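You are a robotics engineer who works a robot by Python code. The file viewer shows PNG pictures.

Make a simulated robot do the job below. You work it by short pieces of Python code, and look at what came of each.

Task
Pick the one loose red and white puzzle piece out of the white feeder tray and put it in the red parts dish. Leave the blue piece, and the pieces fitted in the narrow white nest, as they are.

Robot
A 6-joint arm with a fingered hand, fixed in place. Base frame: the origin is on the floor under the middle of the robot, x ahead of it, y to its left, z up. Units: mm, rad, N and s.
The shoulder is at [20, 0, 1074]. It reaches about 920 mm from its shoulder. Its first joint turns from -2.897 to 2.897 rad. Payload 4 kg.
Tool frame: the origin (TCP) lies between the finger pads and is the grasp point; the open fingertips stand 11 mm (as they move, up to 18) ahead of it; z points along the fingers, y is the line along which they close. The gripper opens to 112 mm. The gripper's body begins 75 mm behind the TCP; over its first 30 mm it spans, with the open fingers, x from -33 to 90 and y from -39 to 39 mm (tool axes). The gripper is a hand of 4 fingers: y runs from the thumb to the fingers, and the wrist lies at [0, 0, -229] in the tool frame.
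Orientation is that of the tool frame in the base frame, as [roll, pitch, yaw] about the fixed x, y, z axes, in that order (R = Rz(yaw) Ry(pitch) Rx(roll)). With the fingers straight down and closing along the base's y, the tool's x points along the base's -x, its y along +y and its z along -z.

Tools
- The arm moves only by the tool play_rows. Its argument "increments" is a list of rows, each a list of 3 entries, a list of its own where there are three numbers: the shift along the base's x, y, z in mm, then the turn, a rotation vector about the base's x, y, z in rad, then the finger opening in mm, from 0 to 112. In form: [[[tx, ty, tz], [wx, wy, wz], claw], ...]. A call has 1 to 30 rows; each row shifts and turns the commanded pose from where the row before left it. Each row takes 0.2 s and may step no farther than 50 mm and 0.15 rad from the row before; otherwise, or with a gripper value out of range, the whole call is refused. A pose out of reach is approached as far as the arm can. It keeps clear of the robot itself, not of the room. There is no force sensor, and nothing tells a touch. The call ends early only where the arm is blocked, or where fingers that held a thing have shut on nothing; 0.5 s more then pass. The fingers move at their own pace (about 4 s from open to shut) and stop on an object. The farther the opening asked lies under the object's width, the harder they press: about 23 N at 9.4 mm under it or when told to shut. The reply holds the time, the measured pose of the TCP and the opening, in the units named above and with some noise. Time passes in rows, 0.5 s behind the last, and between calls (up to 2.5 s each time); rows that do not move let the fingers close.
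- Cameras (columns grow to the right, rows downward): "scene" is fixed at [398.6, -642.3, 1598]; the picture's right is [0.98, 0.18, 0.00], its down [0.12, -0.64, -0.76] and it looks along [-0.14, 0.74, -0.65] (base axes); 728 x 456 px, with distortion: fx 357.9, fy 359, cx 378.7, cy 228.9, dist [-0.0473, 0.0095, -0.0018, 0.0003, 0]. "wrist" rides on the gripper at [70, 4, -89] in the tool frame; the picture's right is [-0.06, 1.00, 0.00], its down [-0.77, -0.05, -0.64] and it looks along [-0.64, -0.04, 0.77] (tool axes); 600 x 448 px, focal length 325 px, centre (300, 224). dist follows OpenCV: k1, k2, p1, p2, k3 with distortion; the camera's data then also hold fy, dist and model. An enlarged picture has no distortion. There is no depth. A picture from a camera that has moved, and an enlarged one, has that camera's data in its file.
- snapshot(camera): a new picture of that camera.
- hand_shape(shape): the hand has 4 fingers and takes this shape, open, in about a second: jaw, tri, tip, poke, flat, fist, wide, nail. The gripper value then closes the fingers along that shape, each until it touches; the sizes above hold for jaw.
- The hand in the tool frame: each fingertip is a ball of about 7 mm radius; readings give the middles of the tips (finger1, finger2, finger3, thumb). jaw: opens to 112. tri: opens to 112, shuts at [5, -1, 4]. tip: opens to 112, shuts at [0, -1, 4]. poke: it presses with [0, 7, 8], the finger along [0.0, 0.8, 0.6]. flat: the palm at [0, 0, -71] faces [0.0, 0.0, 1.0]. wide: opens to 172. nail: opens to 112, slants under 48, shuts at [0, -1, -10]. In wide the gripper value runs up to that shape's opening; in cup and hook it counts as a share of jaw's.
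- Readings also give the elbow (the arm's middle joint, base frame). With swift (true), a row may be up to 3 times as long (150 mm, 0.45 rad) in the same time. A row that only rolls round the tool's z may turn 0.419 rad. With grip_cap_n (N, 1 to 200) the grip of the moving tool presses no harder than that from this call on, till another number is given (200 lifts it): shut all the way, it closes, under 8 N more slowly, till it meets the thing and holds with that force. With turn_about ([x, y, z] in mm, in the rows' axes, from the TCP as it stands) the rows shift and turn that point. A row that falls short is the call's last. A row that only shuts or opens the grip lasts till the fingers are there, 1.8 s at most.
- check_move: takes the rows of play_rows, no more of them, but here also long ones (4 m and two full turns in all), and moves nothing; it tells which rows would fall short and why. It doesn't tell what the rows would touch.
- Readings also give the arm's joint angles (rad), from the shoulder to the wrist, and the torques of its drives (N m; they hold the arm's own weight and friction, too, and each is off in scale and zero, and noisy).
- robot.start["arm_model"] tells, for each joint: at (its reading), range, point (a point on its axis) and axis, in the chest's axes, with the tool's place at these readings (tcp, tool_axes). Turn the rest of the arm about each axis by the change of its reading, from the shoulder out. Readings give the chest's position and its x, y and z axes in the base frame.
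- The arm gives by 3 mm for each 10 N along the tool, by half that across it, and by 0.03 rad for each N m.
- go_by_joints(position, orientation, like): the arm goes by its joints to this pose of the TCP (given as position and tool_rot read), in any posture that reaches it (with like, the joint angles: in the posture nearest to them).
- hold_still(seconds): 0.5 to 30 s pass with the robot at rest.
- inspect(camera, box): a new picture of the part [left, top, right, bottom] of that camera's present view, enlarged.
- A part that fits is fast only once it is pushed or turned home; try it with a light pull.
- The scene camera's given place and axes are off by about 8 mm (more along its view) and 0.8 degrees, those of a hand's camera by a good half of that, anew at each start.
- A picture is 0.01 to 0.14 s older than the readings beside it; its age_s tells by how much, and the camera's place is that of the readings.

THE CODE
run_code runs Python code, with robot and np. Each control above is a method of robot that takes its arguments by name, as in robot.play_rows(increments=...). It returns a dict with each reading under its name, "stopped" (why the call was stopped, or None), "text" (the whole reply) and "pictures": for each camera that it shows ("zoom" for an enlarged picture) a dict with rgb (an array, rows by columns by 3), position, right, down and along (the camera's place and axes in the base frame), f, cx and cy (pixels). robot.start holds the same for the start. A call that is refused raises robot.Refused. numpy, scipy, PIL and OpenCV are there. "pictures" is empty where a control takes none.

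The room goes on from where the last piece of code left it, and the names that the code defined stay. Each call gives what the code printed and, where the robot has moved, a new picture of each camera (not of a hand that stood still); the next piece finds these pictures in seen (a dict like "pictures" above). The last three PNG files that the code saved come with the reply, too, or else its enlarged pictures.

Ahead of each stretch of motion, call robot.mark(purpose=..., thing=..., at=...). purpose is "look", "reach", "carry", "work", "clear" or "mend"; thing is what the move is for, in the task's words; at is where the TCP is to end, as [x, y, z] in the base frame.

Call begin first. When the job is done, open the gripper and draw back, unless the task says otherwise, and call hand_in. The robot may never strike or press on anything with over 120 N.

Request:
begin()

```text
The code runs in /workdir/runs/start0.
clock: 0.0
position: [193.2, 430.2, 1152.2]
tool_rot: [-3.14, 0.0, -3.14]
opening: 112.1
shape: jaw
fingertips: [[18.9, 62.1, 5.1], [0.1, 61.7, 4.9], [-19.3, 62.4, 5.0], [0.4, -63.8, 3.4]]
joint angles: [-1.187, 0.34, 0.0, 1.51, 0.0, 1.292, -0.384]
joint torques: [-0.2, -14.97, -0.01, -6.03, -0.04, -0.1, 0.01]
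elbow: [82.4, 152.0, 1428.3]
chest position: [-0.3, -0.0, 1074.5]
chest axes: [[1.0, 0.0, 0.0], [0.0, 1.0, 0.0], [0.0, 0.0, 1.0]]
at 0 s; pictures: scene, wrist
```

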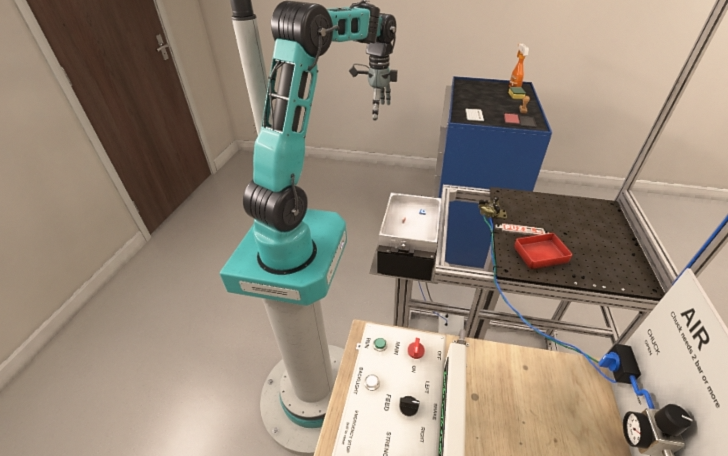

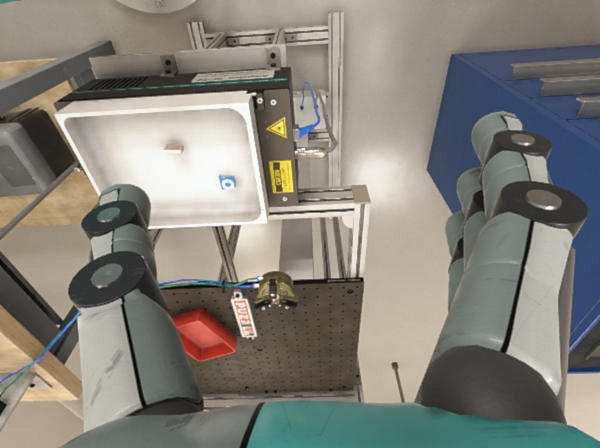

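```python
import json
print(robot.start.keys())
print(robot.start['text'])
print(robot.start['arm_model'])
for k,p in robot.start['pictures'].items():
    print(k,{a:b for a,b in p.items() if a!='rgb'})
a=robot.inspect(camera='scene',box=[360,175,480,285])
b=robot.inspect(camera='wrist',box=[140,120,250,205])
c=robot.inspect(camera='scene',box=[470,185,590,285])
for z in (a,b,c):
    print({k:v for k,v in z['pictures']['zoom'].items() if k!='rgb'}, z['pictures']['zoom']['rgb'].shape)
```

```text
dict_keys(['stopped', 'text', 'clock', 'position', 'tool_rot', 'opening', 'shape', 'fingertips', 'joint angles', 'joint torques', 'elbow', 'chest position', 'chest axes', 'pictures', 'arm_model'])
clock: 0.0
position: [193.2, 430.2, 1152.2]
tool_rot: [-3.14, 0.0, -3.14]
opening: 112.1
shape: jaw
fingertips: [[18.9, 62.1, 5.1], [0.1, 61.7, 4.9], [-19.3, 62.4, 5.0], [0.4, -63.8, 3.4]]
joint angles: [-1.187, 0.34, 0.0, 1.51, 0.0, 1.292, -0.384]
joint torques: [-0.2, -14.97, -0.01, -6.03, -0.04, -0.1, 0.01]
elbow: [82.4, 152.0, 1428.3]
chest position: [-0.3, -0.0, 1074.5]
chest axes: [[1.0, 0.0, 0.0], [0.0, 1.0, 0.0], [0.0, 0.0, 1.0]]
{'at': [-1.1863, 0.33999, 0.0, 1.50988, 0.0, 1.29172, -0.3845], 'range': [[-2.86234, 2.86234], [-1.46608, 2.05949], [0.0, 0.0], [0.03491, 2.56563], [-1.46608, 1.46608], [-2.00713, 2.00713], [-3.00197, 3.00197]], 'point': [[20.0, 0.0, -164.7], [20.0, 0.0, 0.0], [34.6, 36.0, 109.9], [81.8, 152.6, 353.8], [166.3, 361.7, 328.0], [194.3, 430.9, 306.6], [194.3, 430.9, 236.6]], 'axis': [[0.0, 0.0, -1.0], [-0.927, 0.3751, 0.0], [0.0, 0.0, 0.0], [-0.927, 0.3751, 0.0], [-0.1033, -0.2554, -0.9613], [-0.927, 0.375, 0.0], [0.0, 0.0, -1.0]], 'slides': [False, False, False, False, False, False, False], 'tcp': [194.3, 430.9, 77.8], 'tool_axes': [[-1.0, -0.0001, 0.0],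 [-0.0001, 1.0, 0.0], [0.0, 0.0, -1.0]]}
scene {'position': array([ 398.6, -642.3, 1598. ]), 'right': array([0.983 , 0.1834, 0.    ]), 'down': array([ 0.1201, -0.6437, -0.7558]), 'along': array([-0.1386,  0.743 , -0.6548]), 'f': 357.9, 'cx': 378.7, 'cy': 228.9, 'fy': 359.0, 'dist': array([-0.0473,  0.0095, -0.0018,  0.0003,  0.    ]), 'model': 'radial', 'age_s': 0.029}
wrist {'position': array([ 122.8,  436.5, 1241.5]), 'right': array([ 0.0645,  0.9979, -0.002 ]), 'down': array([ 0.7649, -0.0481,  0.6423]), 'along': array([ 0.6409, -0.043 , -0.7664]), 'f': 324.6, 'cx': 300.0, 'cy': 224.0, 'age_s': 0.024}
{'position': array([ 398.6, -642.3, 1598. ]), 'right': array([0.983 , 0.1834, 0.    ]), 'down': array([ 0.1201, -0.6437, -0.7558]), 'along': array([-0.1386,  0.743 , -0.6548]), 'f': 1473.8, 'cx': 192.8, 'cy': 221.7, 'age_s': 0.029} (453, 728, 3)
{'position': array([ 122.8,  436.5, 1241.5]), 'right': array([ 0.0645,  0.9979, -0.002 ]), 'down': array([ 0.7649, -0.0481,  0.6423]), 'along': array([ 0.6409, -0.043 , -0.7664]), 'f': 1710.7, 'cx': 853.4, 'cy': 548.1, 'age_s': 0.024} (448, 600, 3)
{'position': array([ 398.6, -642.3, 1598. ]), 'right': array([0.983 , 0.1834, 0.    ]), 'down': array([ 0.1201, -0.6437, -0.7558]), 'along': array([-0.1386,  0.743 , -0.6548]), 'f': 1600.9, 'cx': -321.6, 'cy': 197.8, 'age_s': 0.029} (453, 728, 3)
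at 0 s; pictures: 002_zoom.png, 003_zoom.png, 004_zoom.png
```

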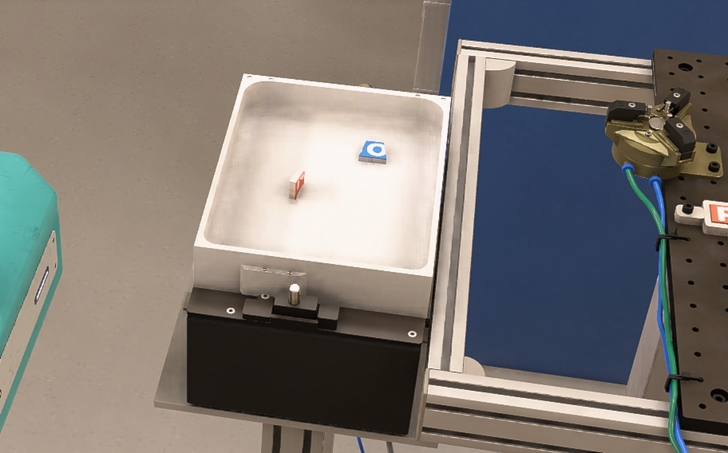

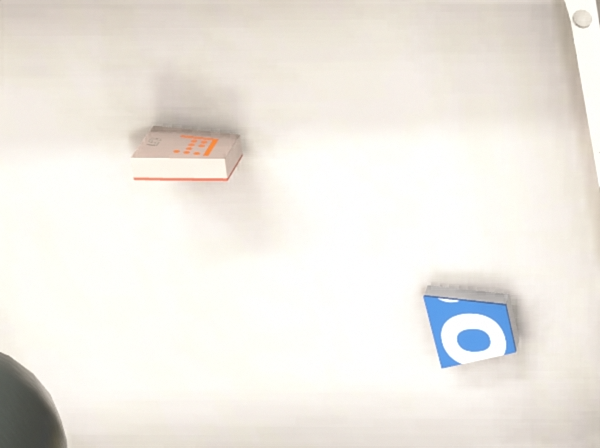

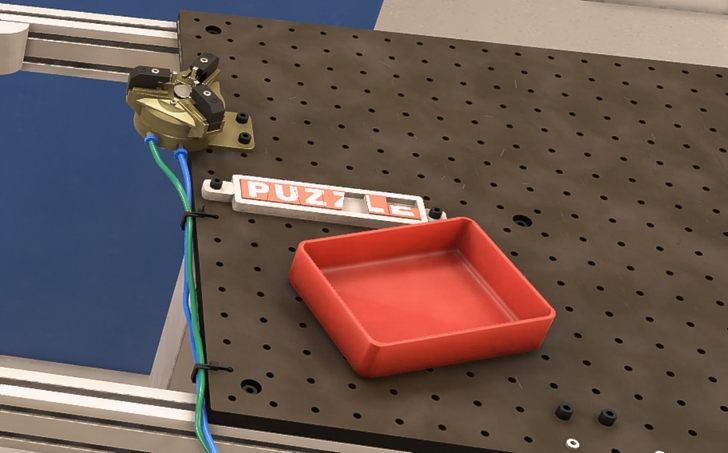

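```python
from PIL import Image
import cv2
def ray(p,u,v):
    if 'dist' in p:
        K=np.array([[p['f'],0,p['cx']],[0,p['fy'],p['cy']],[0,0,1]])
        x,y=cv2.undistortPoints(np.array([[[u,v]]],float),K,np.array(p['dist']))[0,0]
    else:
        x=(u-p['cx'])/p['f']; y=(v-p['cy'])/p['f']
    d=np.array(p['right'])*x+np.array(p['down'])*y+np.array(p['along'])
    return np.array(p['position'],float), d/np.linalg.norm(d)
def tri(*rays):
    A=np.zeros((3,3));B=np.zeros(3)
    for o,d in rays:
        M=np.eye(3)-np.outer(d,d);A+=M;B+=M@o
    X=np.linalg.solve(A,B)
    return X.round(1),[round(float(np.linalg.norm(np.cross(X-o,d))),1) for o,d in rays]
def onz(p,u,v,z):
    o,d=ray(p,u,v); return (o+d*(z-o[2])/d[2]).round(1)
def proj(p,X):
    d=np.array(X,float)-p['position']
    x=d@p['right']/(d@p['along']);y=d@p['down']/(d@p['along'])
    return np.array([p['cx']+p['f']*x,p['cy']+p['f']*y]).round(1)
S1=a['pictures']['zoom'];W1=b['pictures']['zoom'];S2=c['pictures']['zoom']
print(tri(ray(S1,297,178),ray(W1,182,167)))
print(tri(ray(S1,376,149),ray(W1,472,340)))
S3=robot.inspect(camera='scene',box=[392,203,432,231])['pictures']['zoom']
W2=robot.inspect(camera='wrist',box=[40,60,310,260])['pictures']['zoom']
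W3=robot.inspect(camera='wrist',box=[150,255,310,375])['pictures']['zoom']
```

```text
(array([311.8, 259.4, 860.9]), [2.4, 2.4])
(array([370.1, 317.6, 853.5]), [1.9, 1.9])
at 0 s; pictures: 005_zoom.png, 006_zoom.png, 007_zoom.png
```

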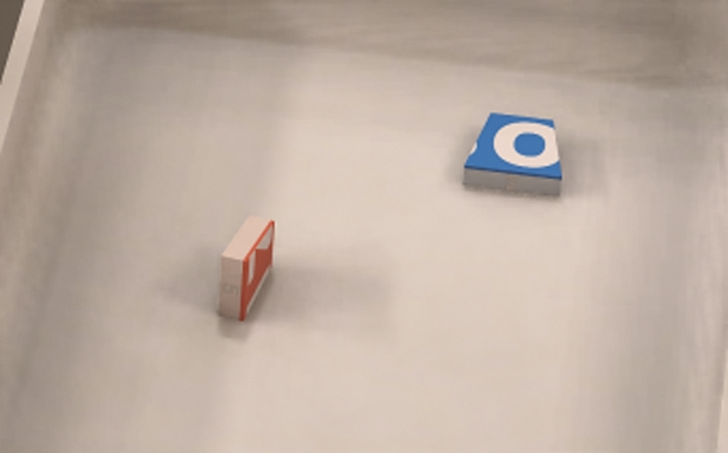

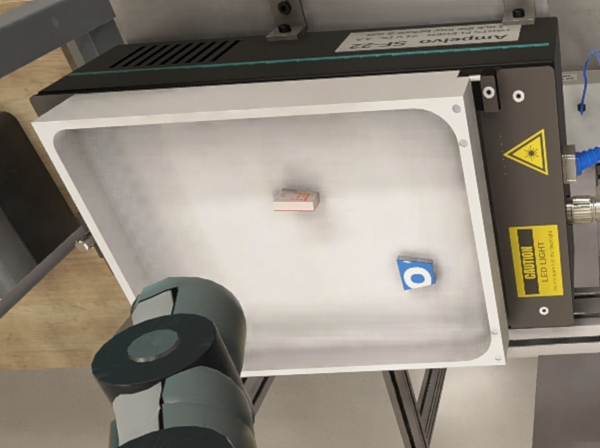

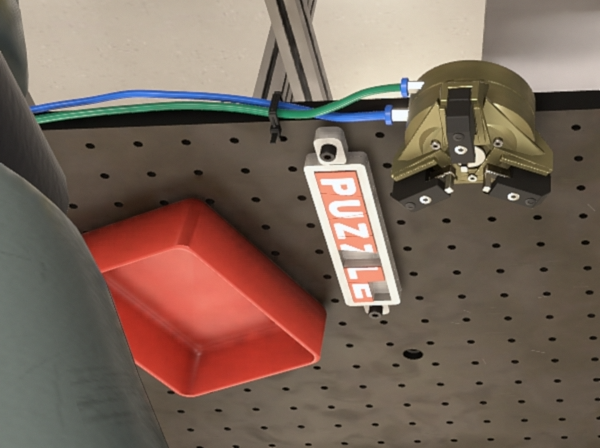

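```python
print('piece')
for s,w in [((221,256),(132,157)),((243,260),(134,180)),((274,221),(227,180)),((253,216),(225,157)),((220,315),(152,126))]:
    print(tri(ray(S3,*s),ray(W1,*w)))
print('blue')
for s,w in [((464,167),(424,295)),((562,179),(443,368)),((553,120),(516,351)),((491,113),(507,305)),((463,184),(427,286))]:
    print(tri(ray(S3,*s),ray(W1,*w)))
print('tray')
for s,w in [((194,245),(32,122)),((244,74),(465,99)),((451,98),(506,364))]:
    print(tri(ray(S1,*s),ray(W2,*w)))
print('dish')
for s,w in [((301,241),(187,246)),((467,217),(319,361)),((555,315),(188,396))]:
    print(tri(ray(S2,*s),ray(W3,*w)))
print('bolts')
for s,w in [((216,183),(328,153)),((437,212),(376,313)),((522,220),(413,354)),((290,277),(195,198))]:
    print(tri(ray(S2,*s),ray(W3,*w)))
```

```text
piece
(array([306.8, 249.8, 864.5]), [2.5, 2.5])
(array([312.1, 248.6, 865.2]), [2.2, 2.2])
(array([316.4, 269.2, 860.4]), [2.6, 2.6])
(array([311. , 270.4, 859.9]), [3.1, 3.1])
(array([307.1, 249.4, 847.6]), [2.8, 2.8])
blue
(array([356.6, 307.4, 852. ]), [2.2, 2.2])
(array([379.6, 307.3, 852. ]), [1.9, 1.9])
(array([375.4, 328.5, 852.3]), [2.2, 2.2])
(array([360.9, 328.8, 852.1]), [2.1, 2.1])
(array([356.8, 307.2, 847.2]), [2.2, 2.2])
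tray
(array([249. , 147.9, 878.1]), [3.0, 3.0])
(array([251.5, 371.1, 875.9]), [2.2, 2.2])
(array([426.1, 369.2, 875.3]), [1.6, 1.6])
dish
(array([660.8, 205.5, 878.8]), [0.9, 0.9])
(array([775.1, 252.3, 879.9]), [1.1, 1.1])
(array([813., 165., 879.]), [0.9, 0.9])
bolts
(array([616.1, 284.8, 856.6]), [0.5, 0.5])
(array([767.8, 284. , 855.3]), [0.7, 0.7])
(array([829.5, 296.3, 847.3]), [0.9, 0.9])
(array([660.9, 202.5, 848.7]), [0.8, 0.8])
at 0 s; pictures: none, as the robot has not moved
```

```python
from scipy.spatial.transform import Rotation as Ro
R0=np.diag([-1.,1.,-1.])
cmd={'p':np.array([194.3,430.9,1152.3]),'R':R0.copy(),'g':112.}
def Rz(a): return Ro.from_rotvec([0,0,a]).as_matrix()
def rows_to(p,R,g,n):
    t=np.linspace(0,1,n+1); s=t*t*(3-2*t); ds=np.diff(s)
    dp=np.array(p,float)-cmd['p']; w=Ro.from_matrix(R@cmd['R'].T).as_rotvec()
    return [[(dp*d).tolist(),(w*d).tolist(),float(g)] for d in ds]
def go(p,R,g,n,**k):
    r=robot.play_rows(increments=rows_to(p,R,g,n),**k)
    cmd.update(p=np.array(p,float),R=R,g=g); print(r['text']); return r
Rg=Rz(np.radians(-101.6))@R0
P1=[311.6,259.5,945]
print(robot.check_move(increments=rows_to(P1,Rg,30,19))['text'])
robot.mark(purpose='reach',thing='loose red and white puzzle piece',at=[311.6,259.5,860])
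r1=go(P1,Rg,30,19)
```

```text
every row is in reach
fingertips at the last pose, as now bent (base frame): [[376.0, 266.0, 940.0], [372.0, 247.0, 940.0], [368.0, 228.0, 940.0], [249.0, 272.0, 942.0]]
clock: 4.3
position: [310.9, 259.1, 943.9]
tool_rot: [-3.14, -0.003, 1.368]
opening: 31.5
shape: jaw
fingertips: [[19.1, 22.7, 4.6], [-0.5, 22.1, 4.4], [-19.1, 22.5, 4.5], [0.3, -23.8, 3.4]]
joint angles: [-0.726, 0.438, 0.0, 2.149, -0.002, 0.555, 0.929]
joint torques: [0.24, -14.77, -0.24, -3.88, 0.07, -0.06, -0.03]
elbow: [168.9, 131.2, 1411.2]
joints allow a turn about the tool's z of: [1.92, -3.84]
chest position: [-0.3, -0.0, 1074.5]
chest axes: [[1.0, 0.0, 0.0], [0.0, 1.0, 0.0], [0.0, 0.0, 1.0]]
at 4 s; pictures: scene, wrist
```

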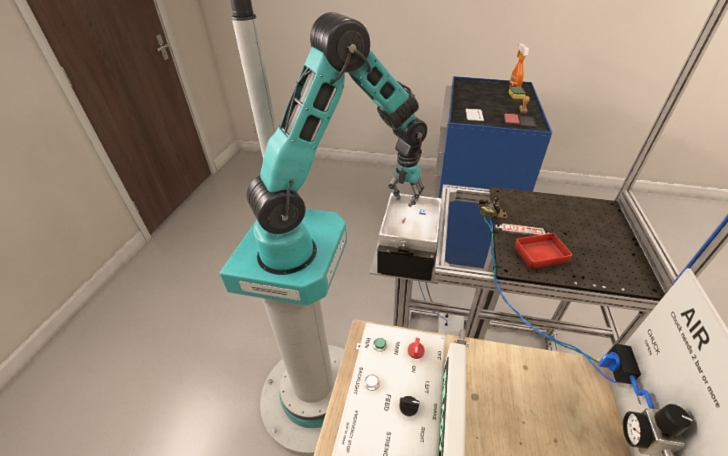

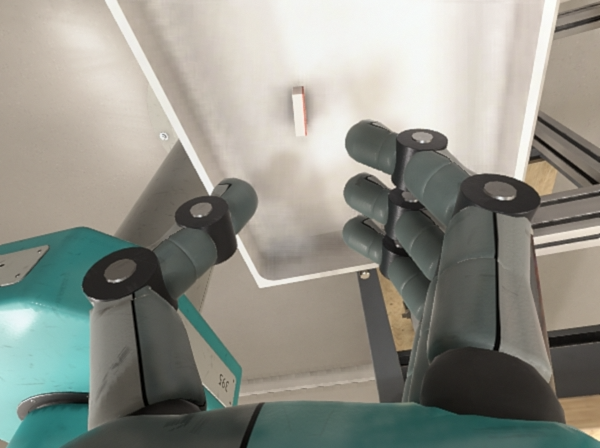

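```python
Wf1=seen['wrist']
W4=robot.inspect(camera='wrist',box=[250,75,350,150])['pictures']['zoom']
W5=robot.inspect(camera='wrist',box=[180,100,440,295])['pictures']['zoom']
S4=robot.inspect(camera='scene',box=[360,160,460,235])['pictures']['zoom']
for p in (W4,W5,S4): print({k:v for k,v in p.items() if k!='rgb'})
for X in [[306.8,249.8,864.5],[312.1,248.6,865.2],[316.4,269.2,860.4],[311,270.4,859.9]]:
    print(proj(W4,X),proj(S4,X))
def pose(r): return np.array(r['position']),Ro.from_euler('xyz',r['tool_rot']).as_matrix()
p,R=pose(r1)
for t in r1['fingertips']:
    X=p+R@np.array(t); print(X.round(1),proj(W5,X),proj(S4,X))
```

```text
{'position': array([ 329.2,  327.8, 1034.6]), 'right': array([ 9.645e-01, -2.641e-01, -7.000e-04]), 'down': array([-0.2023, -0.7407,  0.6406]), 'along': array([-0.1697, -0.6177, -0.7679]), 'f': 1938.8, 'cx': 300.0, 'cy': 890.0, 'age_s': 0.045}
{'position': array([ 329.2,  327.8, 1034.6]), 'right': array([ 9.645e-01, -2.641e-01, -7.000e-04]), 'down': array([-0.2023, -0.7407,  0.6406]), 'along': array([-0.1697, -0.6177, -0.7679]), 'f': 745.7, 'cx': 277.0, 'cy': 284.9, 'age_s': 0.045}
{'position': array([ 398.6, -642.3, 1598. ]), 'right': array([0.983 , 0.1834, 0.    ]), 'down': array([ 0.1201, -0.6437, -0.7558]), 'along': array([-0.1386,  0.743 , -0.6548]), 'f': 2164.8, 'cx': 173.8, 'cy': 416.4, 'age_s': 0.051}
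[290.6 394.6] [311.2 358.5]
[348.4 395.5] [320.8 360.1]
[336.6 151.2] [333.4 344.1]
[274.5 152.2] [323.7 342.3]
[337.  273.3 939.3] [432.3 128. ] [381.2 225.2]
[332.4 254.2 939.5] [420.1 240.2] [368.2 245.6]
[329.1 235.9 939.3] [416.  325.4] [357.4 266.4]
[287.6 264.2 940.5] [131.  255.1] [284.4 223.1]
at 4 s; pictures: 011_zoom.png, 012_zoom.png, 013_zoom.png
```

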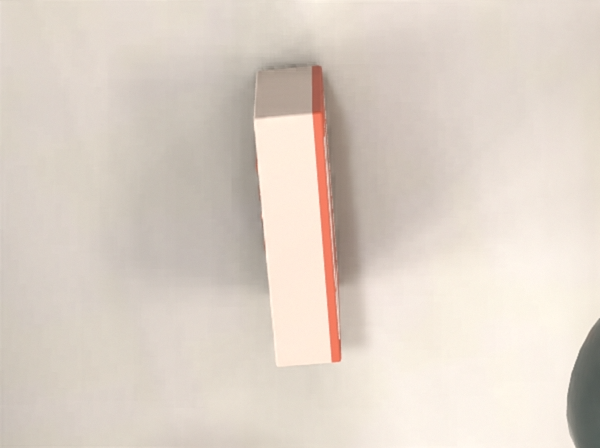

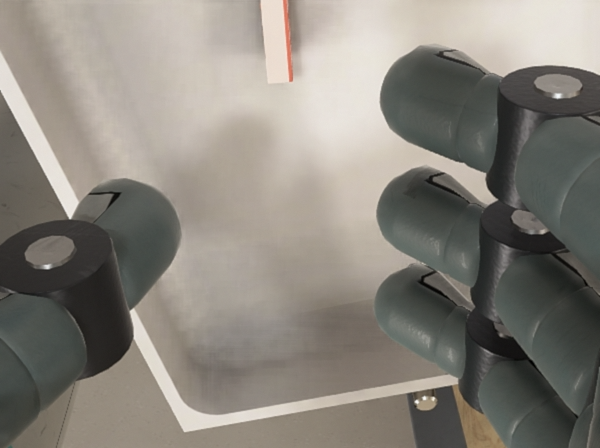

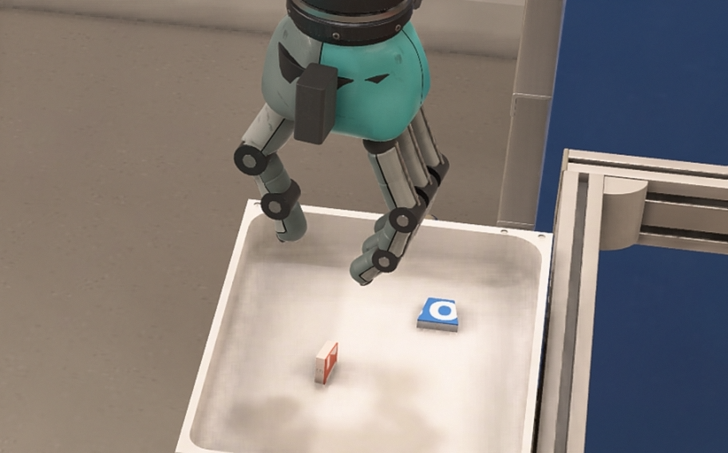

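```python
from scipy.optimize import least_squares
def corr(p,e):
    M=np.array([p['right'],p['down'],p['along']]).T
    U,_,Vt=np.linalg.svd(M);M=U@Vt
    M2=M@Ro.from_rotvec(e[3:]).as_matrix()
    q=dict(p);q.update(position=p['position']+M@e[:3],right=M2[:,0],down=M2[:,1],along=M2[:,2]);return q
def pj(p,X):
    d=np.array(X,float)-p['position']
    return np.array([p['cx']+p['f']*(d@p['right'])/(d@p['along']),p['cy']+p['f']*(d@p['down'])/(d@p['along'])])
obs={
'a':[('s',S3,221,256),('w',W1,132,157),('w',W4,276,366)],
'b':[('s',S3,243,260),('w',W1,134,180),('w',W4,341,362)],
'c':[('s',S3,274,221),('w',W1,227,180),('w',W4,324,112)],
'd':[('s',S3,253,216),('w',W1,225,157),('w',W4,254,118)],
'a0':[('s',S3,220,315),('w',W1,152,126)],
'd0':[('w',W1,240,135),('w',W4,257,70)],
'c0':[('w',W1,243,154),('w',W4,321,66)],
't1':[('s',S1,194,245),('w',W2,32,122),('w',W5,185,432)],
't2':[('s',S1,244,74),('w',W2,465,99)],
't3':[('s',S1,451,98),('w',W2,506,364)],
}
for i,(s,w) in enumerate([((464,167),(424,295)),((562,179),(443,368)),((553,120),(516,351)),((491,113),(507,305)),((463,184),(427,286))]): obs['bl%d'%i]=[('s',S3,*s),('w',W1,*w)]
for i,(s,w) in enumerate([((301,241),(187,246)),((467,217),(319,361)),((555,315),(188,396)),((216,183),(328,153)),((437,212),(376,313)),((522,220),(413,354))]): obs['di%d'%i]=[('s',S2,*s),('w',W3,*w)]
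p,R=pose(r1)
tips=[p+R@np.array(t) for t in [[19,22.5,4.5],[0,22.4,4.5],[-19,22.5,4.5],[0,-23.8,3.4]]]
known=[('w',W5,tips[0],430,95,3),('w',W5,tips[1],420,210,3),('w',W5,tips[2],415,303,3),('w',W5,tips[3],133,226,3),('s',S4,tips[2],363,271,2.5),('s',S4,tips[3],291,228,2.5)]
def ba():
    names=list(obs)
    x0=np.concatenate([np.zeros(12)]+[tri(*[ray(o[1],o[2],o[3]) for o in obs[n]])[0] for n in names])
    def res(x):
        e={'s':x[:6],'w':x[6:12]};r=[x[:3]/np.array([6,6,10]),x[3:6]/0.01,x[6:9]/4,x[9:12]/0.006]
        for i,n in enumerate(names):
            X=x[12+3*i:15+3*i]
            for k,pp,u,v in obs[n]:
                r.append((pj(corr(pp,e[k]),X)-[u,v])/(pp['f']*(0.001 if k=='s' else 0.002)))
        for k,pp,X,u,v,sg in known: r.append((pj(corr(pp,e[k]),X)-[u,v])/sg)
        return np.concatenate(r)
    s=least_squares(res,x0,x_scale='jac')
    sd=np.sqrt(np.diag(np.linalg.inv(s.jac.T@s.jac)))
    print(s.cost,len(s.fun),s.x[:12].round(4))
    P={n:s.x[12+3*i:15+3*i] for i,n in enumerate(names)}
    for i,n in enumerate(names): print(n,P[n].round(1),sd[12+3*i:15+3*i].round(1))
    return s.x[:6],s.x[6:12],P
np.set_printoptions(suppress=True)
es,ew,P=ba()
ctr=(P['a']+P['b']+P['c']+P['d'])/4; dd=P['c']+P['d']-P['a']-P['b']
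print(ctr,np.degrees(np.arctan2(dd[0],dd[1])))
```

```text
5.331740341606115 118 [-2.2566  0.1293 -3.4215  0.0019 -0.0007 -0.0058  0.04    5.062   0.4344
  0.005   0.0012 -0.0023]
a [305.8 250.3 868.5] [0.4 0.6 1.4]
b [311.6 249.3 868.8] [0.4 0.6 1.4]
c [315.5 269.9 864.2] [0.4 0.6 1.5]
d [309.5 271.  864.1] [0.4 0.5 1.5]
a0 [306.3 249.8 851.4] [0.9 0.9 1.6]
d0 [309.6 271.3 851.9] [0.4 0.7 2.2]
c0 [315.3 269.8 850.7] [0.4 0.7 2.3]
t1 [249.1 147.5 881.3] [0.7 0.8 1. ]
t2 [250.7 370.9 880.5] [0.9 0.8 1.8]
t3 [423.8 369.8 880.2] [1.3 1.2 1.9]
bl0 [355.3 308.1 856.3] [1.  1.  1.8]
bl1 [378.1 308.1 856.3] [1.  1.1 1.8]
bl2 [373.8 329.1 856.8] [1.1 1.1 1.8]
bl3 [359.4 329.3 856.7] [1.  1.  1.8]
bl4 [355.4 307.9 851.5] [1.  1.  1.8]
di0 [659.2 208.4 881.9] [2.2 2.2 2.4]
di1 [772.8 255.2 882.8] [2.9 2.6 2.8]
di2 [811.5 168.4 881.4] [3.1 2.8 2.9]
di3 [613.8 287.  860.4] [2.  1.9 2.4]
di4 [765.4 286.8 858.6] [2.9 2.5 2.9]
di5 [827.1 299.2 850.5] [3.3 2.8 3.2]
[310.58450544 260.12426516 866.38711589] 10.453670261715535
at 4 s; pictures: none, as the robot has not moved
```

```python
Rg=Rz(np.radians(-100.5))@R0
robot.mark(purpose='reach',thing='loose red and white puzzle piece',at=[311.5,260.2,865])
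r2=go([311.7,260.2,877],Rg,22,7)
W6=robot.inspect(camera='wrist',box=[200,105,410,262])['pictures']['zoom']
S5=robot.inspect(camera='scene',box=[380,195,436,235])['pictures']['zoom']
for n in ['a','b','c','d','d0','c0']: print(n,pj(corr(W6,ew),P[n]).round(1),pj(corr(S5,es),P[n]).round(1))
p,R=pose(r2)
for t in r2['fingertips']:
    X=p+R@np.array(t); print(X.round(1),pj(corr(W6,ew),X).round(1),pj(corr(S5,es),X).round(1))
print(W6['position'],W6['f'])
```

```text
clock: 6.0
position: [312.1, 257.6, 876.2]
tool_rot: [-3.138, 0.001, 1.385]
opening: 20.5
shape: jaw
fingertips: [[18.9, 16.9, 5.5], [-0.2, 17.3, 5.0], [-18.1, 17.6, 5.1], [0.0, -19.1, 3.1]]
joint angles: [-0.724, 0.599, 0.0, 2.187, -0.002, 0.356, 0.909]
joint torques: [0.19, -16.97, -0.11, -2.49, -0.08, -0.15, -0.04]
elbow: [205.2, 167.5, 1371.9]
joints allow a turn about the tool's z of: [2.094, -3.84]
chest position: [-0.3, -0.0, 1074.5]
chest axes: [[1.0, 0.0, 0.0], [0.0, 1.0, 0.0], [0.0, 0.0, 1.0]]
a [261.5 299. ] [296.3 272. ]
b [305.7 298.5] [316.2 275.9]
c [297.2 139.9] [338.3 245.5]
d [248.2 142.2] [318.3 241.1]
d0 [251.   96.3] [316.6 272.9]
c0 [295.1  92.9] [335.2 281.8]
[332.2 273.1 870.6] [435.1 109.8] [398.7 228.3]
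[329.  254.2 871.1] [432.2 252.3] [379.8 266.2]
[326.  236.6 871.1] [428.9 359.2] [361.4 304.1]
[293.3 261.1 873.2] [142.4 274.3] [259.2 230.6]
[328.3 326.7 964.6] 926.2
at 6 s; pictures: scene, wrist, 015_zoom.png, 016_zoom.png
```

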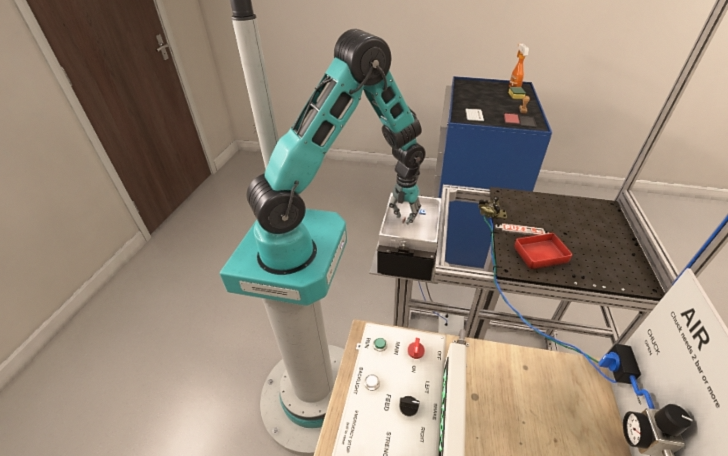

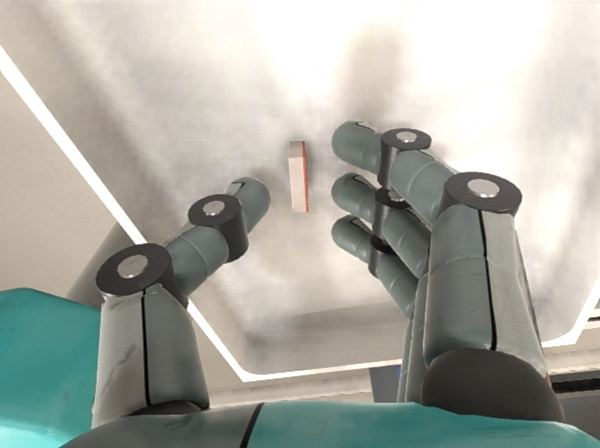

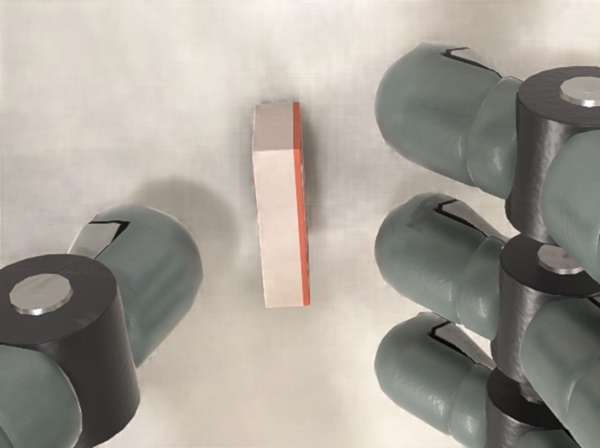

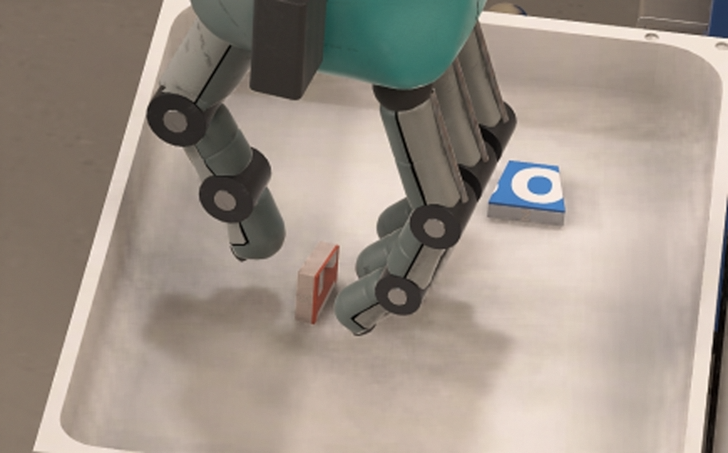

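```python
ss=[robot.snapshot(camera='wrist') for i in range(4)]
print(ss[0]['text'])
for s in ss: print(s.get('position'), s['pictures']['wrist']['position'], s['pictures']['wrist']['along'])
for n,uv in dict(a=(265,307),b=(310,305),c=(301,149),d=(252,150),d0=(256,104),c0=(299,101)).items(): obs[n].append(('w',W6,*uv))
es,ew,P=ba()
ctr=(P['a']+P['b']+P['c']+P['d'])/4; dd=P['c']+P['d']-P['a']-P['b']
print(ctr,np.degrees(np.arctan2(dd[0],dd[1])))
# tool pose from camera pose
for r,W in ((robot.start,W1),(r1,W4),(r2,W6)):
    p,R=pose(r); print(R.T@(W['position']-p))
```

```text
taken
None [328.3 326.7 964.6] [-0.1582 -0.624  -0.7652]
None [328.3 326.7 964.6] [-0.1582 -0.624  -0.7652]
None [328.3 326.7 964.6] [-0.1582 -0.624  -0.7652]
None [328.3 326.7 964.6] [-0.1582 -0.624  -0.7652]
12.078565183318764 130 [-4.9602  1.1349 -3.1394  0.0037  0.0021 -0.0078  0.0668  4.0244  0.2825
 -0.0024 -0.0008  0.0037]
a [306.1 250.7 870.3] [0.3 0.6 0.9]
b [311.9 249.5 870.5] [0.3 0.6 0.9]
c [315.8 270.  866.3] [0.3 0.6 1. ]
d [309.9 271.1 865.9] [0.3 0.5 1. ]
a0 [306.7 250.1 853. ] [0.8 0.9 1.4]
d0 [310.1 271.4 854.1] [0.3 0.7 1.5]
c0 [315.7 270.  853.3] [0.3 0.7 1.5]
t1 [248.8 148.4 882.5] [0.7 0.8 0.9]
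t2 [251.5 371.1 882.3] [0.8 0.8 1.6]
t3 [424.2 369.  883. ] [1.3 1.2 1.6]
bl0 [355.8 307.9 858.5] [1.  1.  1.5]
bl1 [378.6 307.8 858.6] [1.  1.1 1.5]
bl2 [374.3 328.8 859.2] [1.1 1.  1.5]
bl3 [359.9 329.1 858.9] [1.  1.  1.5]
bl4 [355.9 307.7 853.7] [1.  1.  1.5]
di0 [658.6 206.5 885.8] [2.1 2.1 1.8]
di1 [771.8 252.7 887.7] [2.8 2.5 2.1]
di2 [810.1 165.8 886.4] [2.9 2.7 2.2]
di3 [613.6 285.3 864.2] [2.  1.8 1.9]
di4 [764.6 284.2 863.6] [2.8 2.4 2.2]
di5 [825.9 296.3 856.1] [3.1 2.6 2.4]
[310.91909977 260.33911788 868.2727567 ] 10.723631653191804
[ 70.389877     6.26988274 -89.31009902]
[ 71.2497122    3.94405507 -90.49305465]
[ 70.81492933   2.83853571 -88.48162803]
at 6 s; pictures: none, as the robot has not moved
```

```python
def Mof(p):
    M=np.array([p['right'],p['down'],p['along']]).T;U,_,Vt=np.linalg.svd(M);return U@Vt
rs=[robot.start,r1,r2];Ws=[W1,W4,W6]
cm=[(np.array([194.3,430.9,1152.3]),R0),(np.array(P1,float),Rz(np.radians(-101.6))@R0),(np.array([311.7,260.2,877]),Rg)]
Mn=Ro.from_matrix([pose(r)[1].T@Mof(W) for r,W in zip(rs,Ws)]).mean().as_matrix()
tn=np.array([70.3,4.2,-89.2])
def idx(pp): return int(np.argmin([np.linalg.norm(pp['position']-W['position']) for W in Ws]))
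tipobs=[(W5,[19,22.5,4.6],430,95),(W5,[0,22.4,4.6],420,210),(W5,[-19,22.5,4.6],415,303),(W5,[0,-23.8,3.3],133,226),
        (W6,[19,17.3,5],436,104),(W6,[0,17.3,5],430,247),(W6,[-19,17.3,5],424,361),(W6,[0,-19,3.2],143,266)]
stip=[(S4,1,[-19,22.5,4.6],363,271),(S4,1,[0,-23.8,3.3],291,228),(S5,2,[-19,17.3,5],359,309),(S5,2,[0,-19,3.2],260,235)]
names=list(obs)
def res(x):
    es_,ew_=x[:6],x[6:12]
    r=[es_[:3]/np.array([6,6,10]),es_[3:]/0.01,ew_[:3]/4,ew_[3:]/0.006]
    T=[]
    for i in range(3):
        e=x[12+6*i:18+6*i];p=cm[i][0]+e[:3];R=Ro.from_rotvec(e[3:]).as_matrix()@cm[i][1];T.append((p,R))
        pm,Rm=pose(rs[i])
        r+=[e[:3]/1.2,e[3:]/0.005,(p-pm)/0.7,Ro.from_matrix(R@Rm.T).as_rotvec()/0.002,(p+R@tn-Ws[i]['position'])/0.7,Ro.from_matrix(R@Mn@Mof(Ws[i]).T).as_rotvec()/0.002]
    def wc(pp):
        p,R=T[idx(pp)];M=R@Mn@Ro.from_rotvec(ew_[3:]).as_matrix();q=dict(pp);q.update(position=p+R@(tn+Mn@ew_[:3]),right=M[:,0],down=M[:,1],along=M[:,2]);return q
    for i,n in enumerate(names):
        X=x[30+3*i:33+3*i]
        for k,pp,u,v in obs[n]:
            q=corr(pp,es_) if k=='s' else wc(pp)
            r.append((pj(q,X)-[u,v])/(1.5 if n[-1]!='0' else 3))
    for pp,t,u,v in tipobs:
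        p,R=T[idx(pp)];r.append((pj(wc(pp),p+R@np.array(t))-[u,v])/3)
    for pp,i,t,u,v in stip:
        p,R=T[i];r.append((pj(corr(pp,es_),p+R@np.array(t))-[u,v])/2)
    return np.concatenate(r)
s=least_squares(res,np.concatenate([es,ew,np.zeros(18)]+[P[n] for n in names]),x_scale='jac')
sd=np.sqrt(np.diag(np.linalg.inv(s.jac.T@s.jac)))
print(s.cost,len(s.fun)-len(s.x));print(s.x[:30].reshape(5,6).round(4))
Q={n:s.x[30+3*i:33+3*i] for i,n in enumerate(names)}
e=s.x[24:30];pt=cm[2][0]+e[:3];Rt=Ro.from_rotvec(e[3:]).as_matrix()@cm[2][1]
for i,n in enumerate(names): print(n,Q[n].round(1),sd[30+3*i:33+3*i].round(1),(Rt.T@(Q[n]-pt)).round(1))
es2,ew2=s.x[:6],s.x[6:12]
```

```text
26.2348337934162 103
[[ 0.2404  0.7283 -4.2876  0.0033 -0.0029 -0.0074]
 [-0.8889  4.8841 -0.2169  0.0032  0.0031 -0.0008]
 [-0.9821  0.2496 -0.0604 -0.0025  0.0004  0.0005]
 [-0.5127 -0.2296 -0.1042  0.0025  0.0006 -0.0006]
 [-0.2304 -1.6611 -1.2467 -0.0006  0.0025 -0.0012]]
a [305.8 250.4 869.9] [0.4 0.4 0.6] [-9.1 -4.1  5.8]
b [311.6 249.3 870.2] [0.4 0.4 0.6] [-9.   1.8  5.5]
c [315.5 269.9 865.8] [0.4 0.4 0.6] [11.9  1.9  9.9]
d [309.6 271.  865.6] [0.4 0.4 0.6] [11.9 -4.1 10.1]
a0 [306.3 250.  852.9] [0.6 0.8 0.9] [-9.4 -3.5 22.8]
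d0 [309.7 271.2 853.2] [0.4 0.6 1.4] [12.1 -4.  22.6]
c0 [315.3 269.7 852.1] [0.4 0.6 1.5] [11.7  1.8 23.6]
t1 [249.3 147.9 882.3] [0.7 0.8 0.8] [-120.2  -40.8   -6.4]
t2 [250.5 370.5 882.5] [0.9 0.8 1.6] [ 98.9 -80.4  -6.7]
t3 [423.3 369.6 882.2] [1.2 1.1 1.5] [129.6  89.5  -6.8]
bl0 [355.  308.  858.1] [0.7 0.8 1. ] [56.7 33.7 17.5]
bl1 [377.8 308.1 858.1] [0.6 0.6 0.8] [60.9 56.1 17.4]
bl2 [373.5 329.  858.7] [0.6 0.6 0.8] [80.7 48.1 16.8]
bl3 [359.1 329.2 858.5] [0.6 0.6 0.8] [78.3 33.9 17.1]
bl4 [355.2 307.8 853.3] [0.5 0.6 0.8] [56.5 34.  22.3]
di0 [658.6 208.6 883.4] [2.3 2.1 2.1] [ 14.5 350.4  -8.5]
di1 [772.2 255.6 885. ] [2.3 2.1 1.8] [ 81.6 453.4 -10.4]
di2 [811.  168.9 883.3] [2.4 2.3 1.9] [  3.5 507.5  -8.8]
di3 [613.3 287.1 862.2] [1.6 1.5 1.6] [ 83.5 291.5  12.7]
di4 [764.7 287.1 860.7] [2.3 2.  1.9] [111.2 440.3  13.9]
di5 [826.1 299.5 852.8] [2.5 2.2 2.1] [134.7 498.5  21.6]
at 6 s; pictures: none, as the robot has not moved
```

```python
Pg=cmd['p']+Rg@np.array([0.8,-0.3,9.2])
robot.mark(purpose='reach',thing='loose red and white puzzle piece',at=Pg.tolist())
Z=[0,0,0]
rows=rows_to(Pg,Rg,22,3)+[[Z,Z,0]]*3
r3=robot.play_rows(increments=rows,grip_cap_n=7)
cmd.update(p=Pg,g=0);print(r3['text'])
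W7=robot.inspect(camera='wrist',box=[200,105,410,262])['pictures']['zoom']
S6=robot.inspect(camera='scene',box=[380,195,436,235])['pictures']['zoom']
```

```text
clock: 8.5
position: [311.7, 260.2, 867.6]
tool_rot: [-3.138, 0.001, 1.385]
opening: 2.0
shape: jaw
fingertips: [[18.7, 2.0, 3.0], [0.1, 7.9, 5.0], [-19.9, 2.7, 2.9], [0.0, -9.4, 2.2]]
joint angles: [-0.726, 0.621, 0.0, 2.185, -0.002, 0.337, 0.911]
joint torques: [-0.28, -16.13, -0.14, -2.67, 0.03, -0.13, 0.05]
elbow: [214.1, 169.2, 1368.3]
joints allow a turn about the tool's z of: [2.094, -3.84]
chest position: [-0.3, -0.0, 1074.5]
chest axes: [[1.0, 0.0, 0.0], [0.0, 1.0, 0.0], [0.0, 0.0, 1.0]]
at 9 s; pictures: scene, wrist, 023_zoom.png, 024_zoom.png
```

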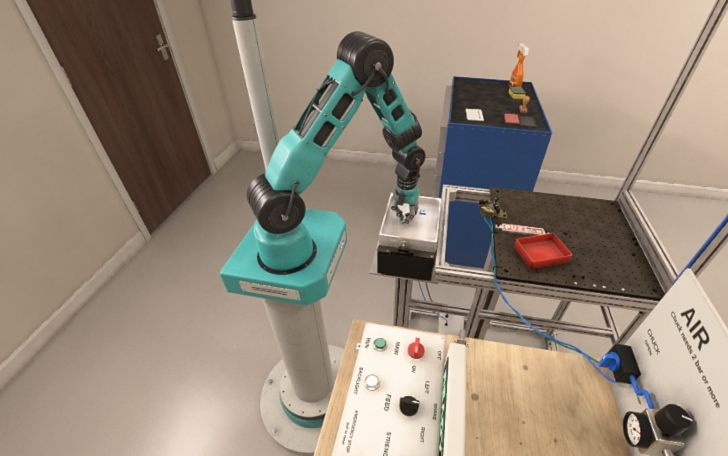

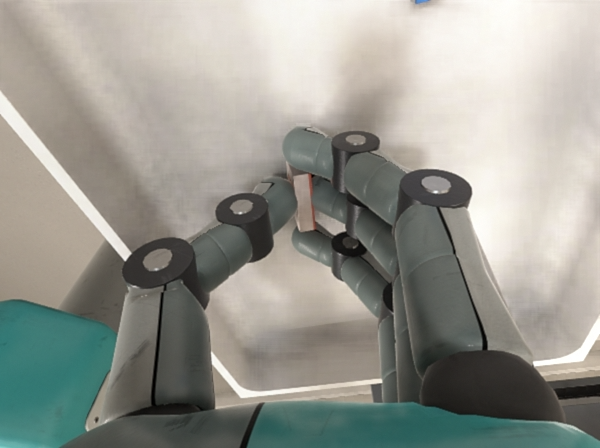

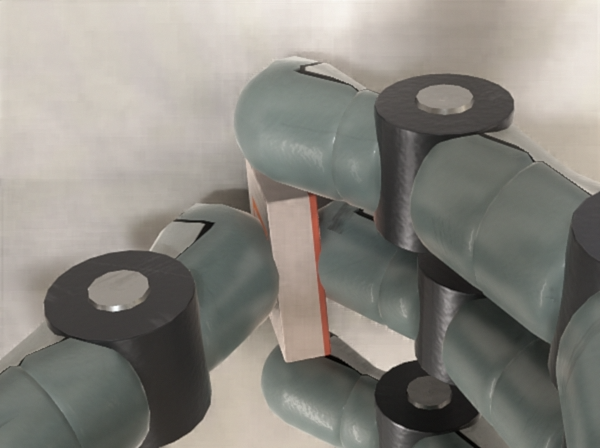

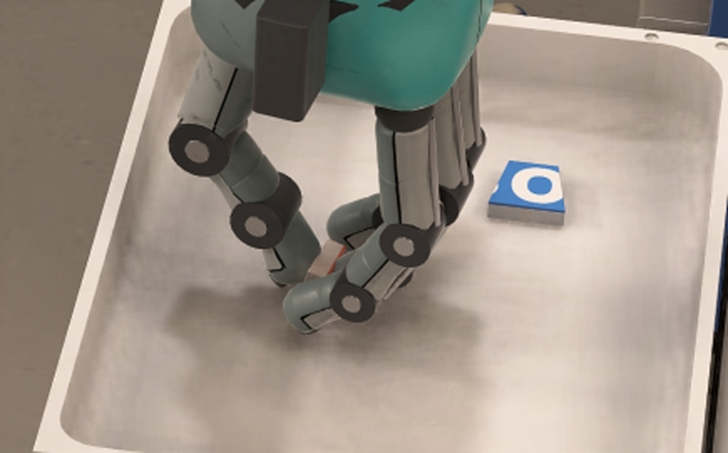

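```python
robot.mark(purpose='carry',thing='loose red and white puzzle piece',at=[733,188,868])
r4=go(cmd['p']+np.array([0,0,50]),Rg,0,7)
W8=robot.inspect(camera='wrist',box=[200,105,410,262])['pictures']['zoom']
S7=robot.inspect(camera='scene',box=[380,180,446,230])['pictures']['zoom']
def Rlean(yaw,lean):
    a=np.radians(yaw)
    return Ro.from_rotvec(np.radians(lean)*np.array([np.sin(a),-np.cos(a),0])).as_matrix()@Rz(a-np.pi/2)@R0
for lean in (14,17,20):
    Rd=Rlean(15,lean)
    for z in (930,868):
        w=np.array([733,188,z])-229*Rd[:,2]
        print(lean,z,Rd[:,2].round(2),np.linalg.norm(w-[20,0,1074]).round(),robot.check_move(increments=rows_to([733,188,z],Rd,0,20))['text'])
```

```text
clock: 10.3
position: [310.5, 260.1, 917.8]
tool_rot: [-3.138, 0.001, 1.385]
opening: 1.7
shape: jaw
fingertips: [[18.9, 2.5, 2.4], [0.1, 7.9, 5.0], [-18.5, 2.6, 1.8], [0.0, -9.4, 2.2]]
joint angles: [-0.73, 0.501, 0.0, 2.164, -0.002, 0.476, 0.915]
joint torques: [-0.09, -14.97, -0.04, -3.62, -0.08, -0.05, -0.02]
elbow: [182.5, 143.5, 1394.2]
joints allow a turn about the tool's z of: [2.094, -3.84]
chest position: [-0.3, -0.0, 1074.5]
chest axes: [[1.0, 0.0, 0.0], [0.0, 1.0, 0.0], [0.0, 0.0, 1.0]]
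14 930 [ 0.23  0.06 -0.97] 686.0 every row is in reach
fingertips at the last pose, as now bent (base frame): [[730.0, 206.0, 928.0], [741.0, 190.0, 927.0], [740.0, 170.0, 928.0], [725.0, 185.0, 926.0]]
14 868 [ 0.23  0.06 -0.97] 682.0 every row is in reach
fingertips at the last pose, as now bent (base frame): [[730.0, 206.0, 866.0], [741.0, 190.0, 865.0], [740.0, 170.0, 866.0], [725.0, 185.0, 864.0]]
17 930 [ 0.28  0.08 -0.96] 675.0 every row is in reach
fingertips at the last pose, as now bent (base frame): [[730.0, 206.0, 928.0], [742.0, 190.0, 927.0], [740.0, 170.0, 928.0], [725.0, 185.0, 925.0]]
17 868 [ 0.28  0.08 -0.96] 671.0 every row is in reach
fingertips at the last pose, as now bent (base frame): [[730.0, 206.0, 866.0], [742.0, 190.0, 865.0], [740.0, 170.0, 866.0], [725.0, 185.0, 863.0]]
20 930 [ 0.33  0.09 -0.94] 663.0 every row is in reach
fingertips at the last pose, as now bent (base frame): [[730.0, 206.0, 929.0], [742.0, 190.0, 928.0], [740.0, 170.0, 929.0], [725.0, 185.0, 925.0]]
20 868 [ 0.33  0.09 -0.94] 659.0 every row is in reach
fingertips at the last pose, as now bent (base frame): [[730.0, 206.0, 867.0], [742.0, 190.0, 866.0], [740.0, 170.0, 867.0], [725.0, 185.0, 863.0]]
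at 10 s; pictures: scene, wrist, 027_zoom.png, 028_zoom.png
```

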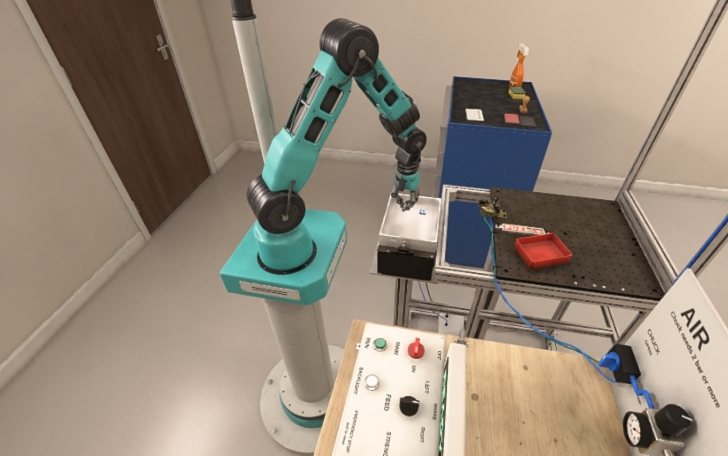

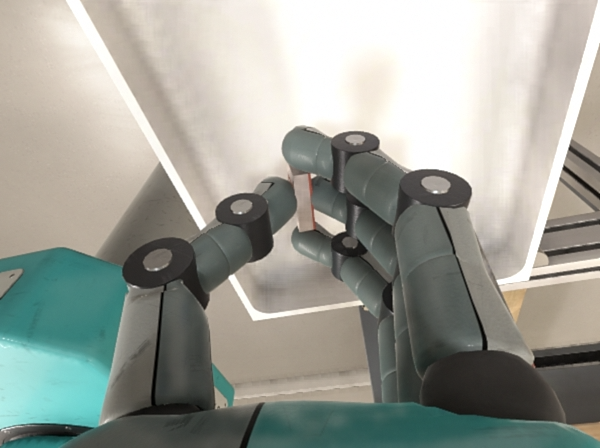

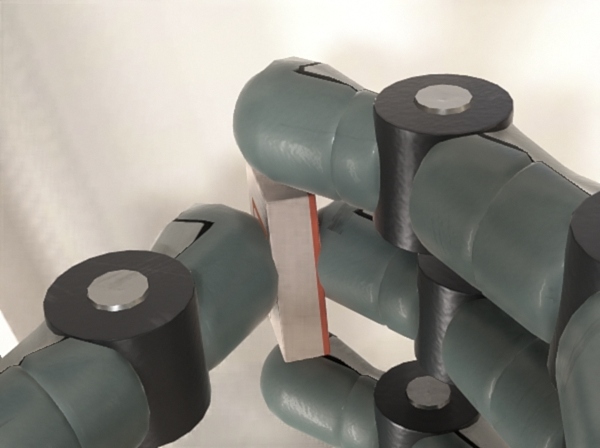

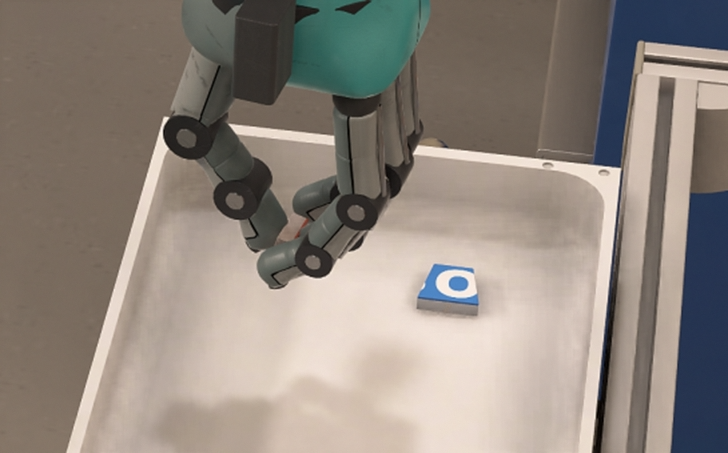

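```python
Rd=Rlean(15,16)
Pd=np.array([733,188,915.])
n=20
rows=rows_to(Pd,Rd,0,n)
t=np.linspace(0,1,n+1);arc=np.diff(25*np.sin(np.pi*t)**1.5)
arc=np.nan_to_num(arc)
for r,dz in zip(rows,arc): r[0][2]+=float(dz)
ck=robot.check_move(increments=rows)['text'];print(ck,arc.sum())
assert ck.startswith('every row')
robot.mark(purpose='carry',thing='loose red and white puzzle piece',at=[733,188,870])
r5=robot.play_rows(increments=rows);cmd.update(p=Pd,R=Rd);print(r5['text'])
S8=robot.inspect(camera='scene',box=[495,205,590,275])['pictures']['zoom']
```

```text
every row is in reach
fingertips at the last pose, as now bent (base frame): [[730.0, 206.0, 914.0], [741.0, 190.0, 912.0], [740.0, 170.0, 914.0], [725.0, 185.0, 911.0]] 0.0
clock: 14.8
position: [733.8, 188.0, 915.8]
tool_rot: [2.863, -0.002, 1.833]
opening: 1.0
shape: jaw
fingertips: [[18.9, 2.5, 2.4], [-0.2, 6.9, 4.3], [-18.9, 0.8, 1.8], [-0.1, -8.6, 2.7]]
joint angles: [-0.255, 1.187, 0.0, 0.674, -0.007, 1.004, 0.0]
joint torques: [-0.32, -27.07, -0.09, -6.75, 0.02, -0.16, 0.02]
elbow: [384.5, 93.7, 1185.8]
joints allow a turn about the tool's z of: [2.967, -2.967]
chest position: [-0.3, -0.0, 1074.5]
chest axes: [[1.0, 0.0, 0.0], [0.0, 1.0, 0.0], [0.0, 0.0, 1.0]]
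at 15 s; pictures: scene, wrist, 038_zoom.png
```

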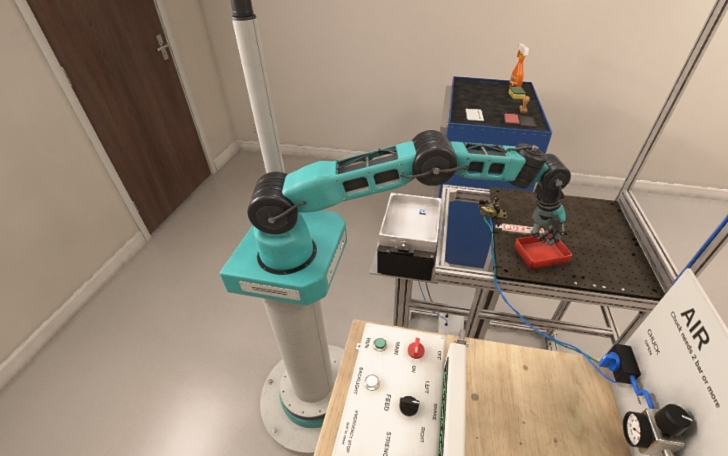

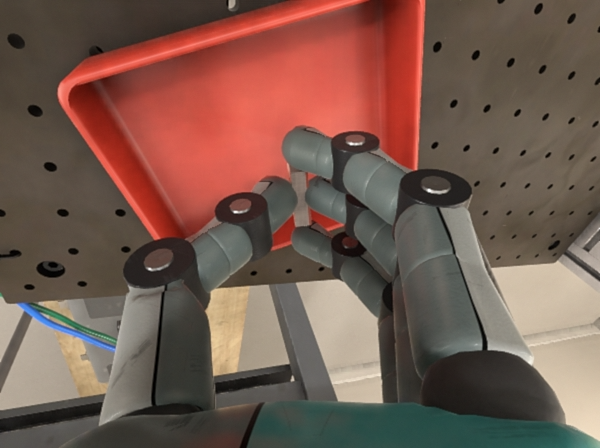

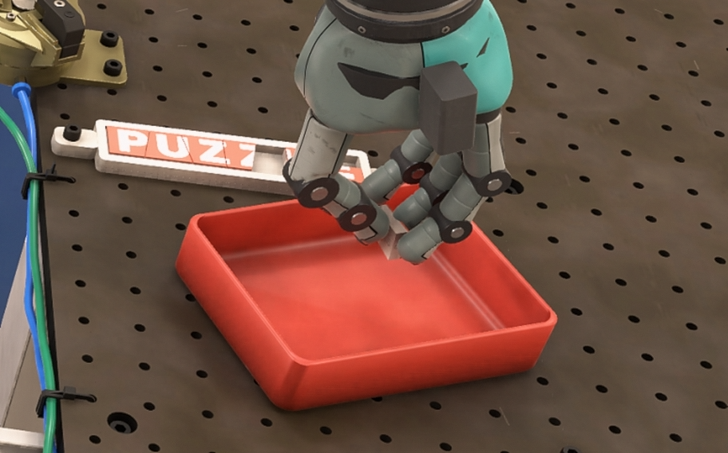

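```python
Wf5=seen['wrist'];w=corr(Wf5,ew2);sc=corr(S8,es2)
print('bore',tri(ray(w,51,268),ray(sc,122,423)))
print('rim',tri(ray(w,63,89),ray(sc,193,217)))
H=[(16,41),(35,111),(50,166),(63,213),(73,252),(83,284)]
for z in (848,851,854,857):
    X=np.array([onz(w,*h,z) for h in H]);print(z,np.linalg.norm(np.diff(X,axis=0),axis=1).round(1),np.linalg.norm(X[0]-X[-1])/5)
W9=robot.inspect(camera='wrist',box=[200,105,410,262])['pictures']['zoom']
W10=robot.inspect(camera='wrist',box=[0,0,400,300])['pictures']['zoom']
p,R=pose(r5)
for t in r5['fingertips']:
    X=p+R@np.array(t); print(X.round(1),pj(corr(W9,ew2),X).round(1),pj(sc,X).round(1))
for uv in [(193,217),(300,363),(555,319)]: print(onz(sc,*uv,883))
```

```text
bore (array([625.9, 100.8, 850.6]), [0.8, 0.8])
rim (array([658.7, 207.8, 883.7]), [0.2, 0.2])
848 [25.6 24.9 26.  26.  25.1] 25.52000783698939
851 [25.  24.5 25.5 25.5 24.6] 25.020007993603837
854 [24.6 24.  25.  24.9 24.2] 24.540032599815348
857 [24.1 23.5 24.5 24.4 23.8] 24.060033250184837
[731.9 207.1 914.2] [317.5 124.3] [377.8 189.2]
[741.4 189.8 913.6] [357.7 254.2] [405.8 218.1]
[739.9 170.1 914.3] [315.4 379.5] [410.4 246.2]
[726.6 186.  910.8] [234.5 266.9] [370.5 224. ]
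[659.1 208.5 883. ]
[695.5 119.6 883. ]
[810.6 169.9 883. ]
at 15 s; pictures: 040_zoom.png, 041_zoom.png
```

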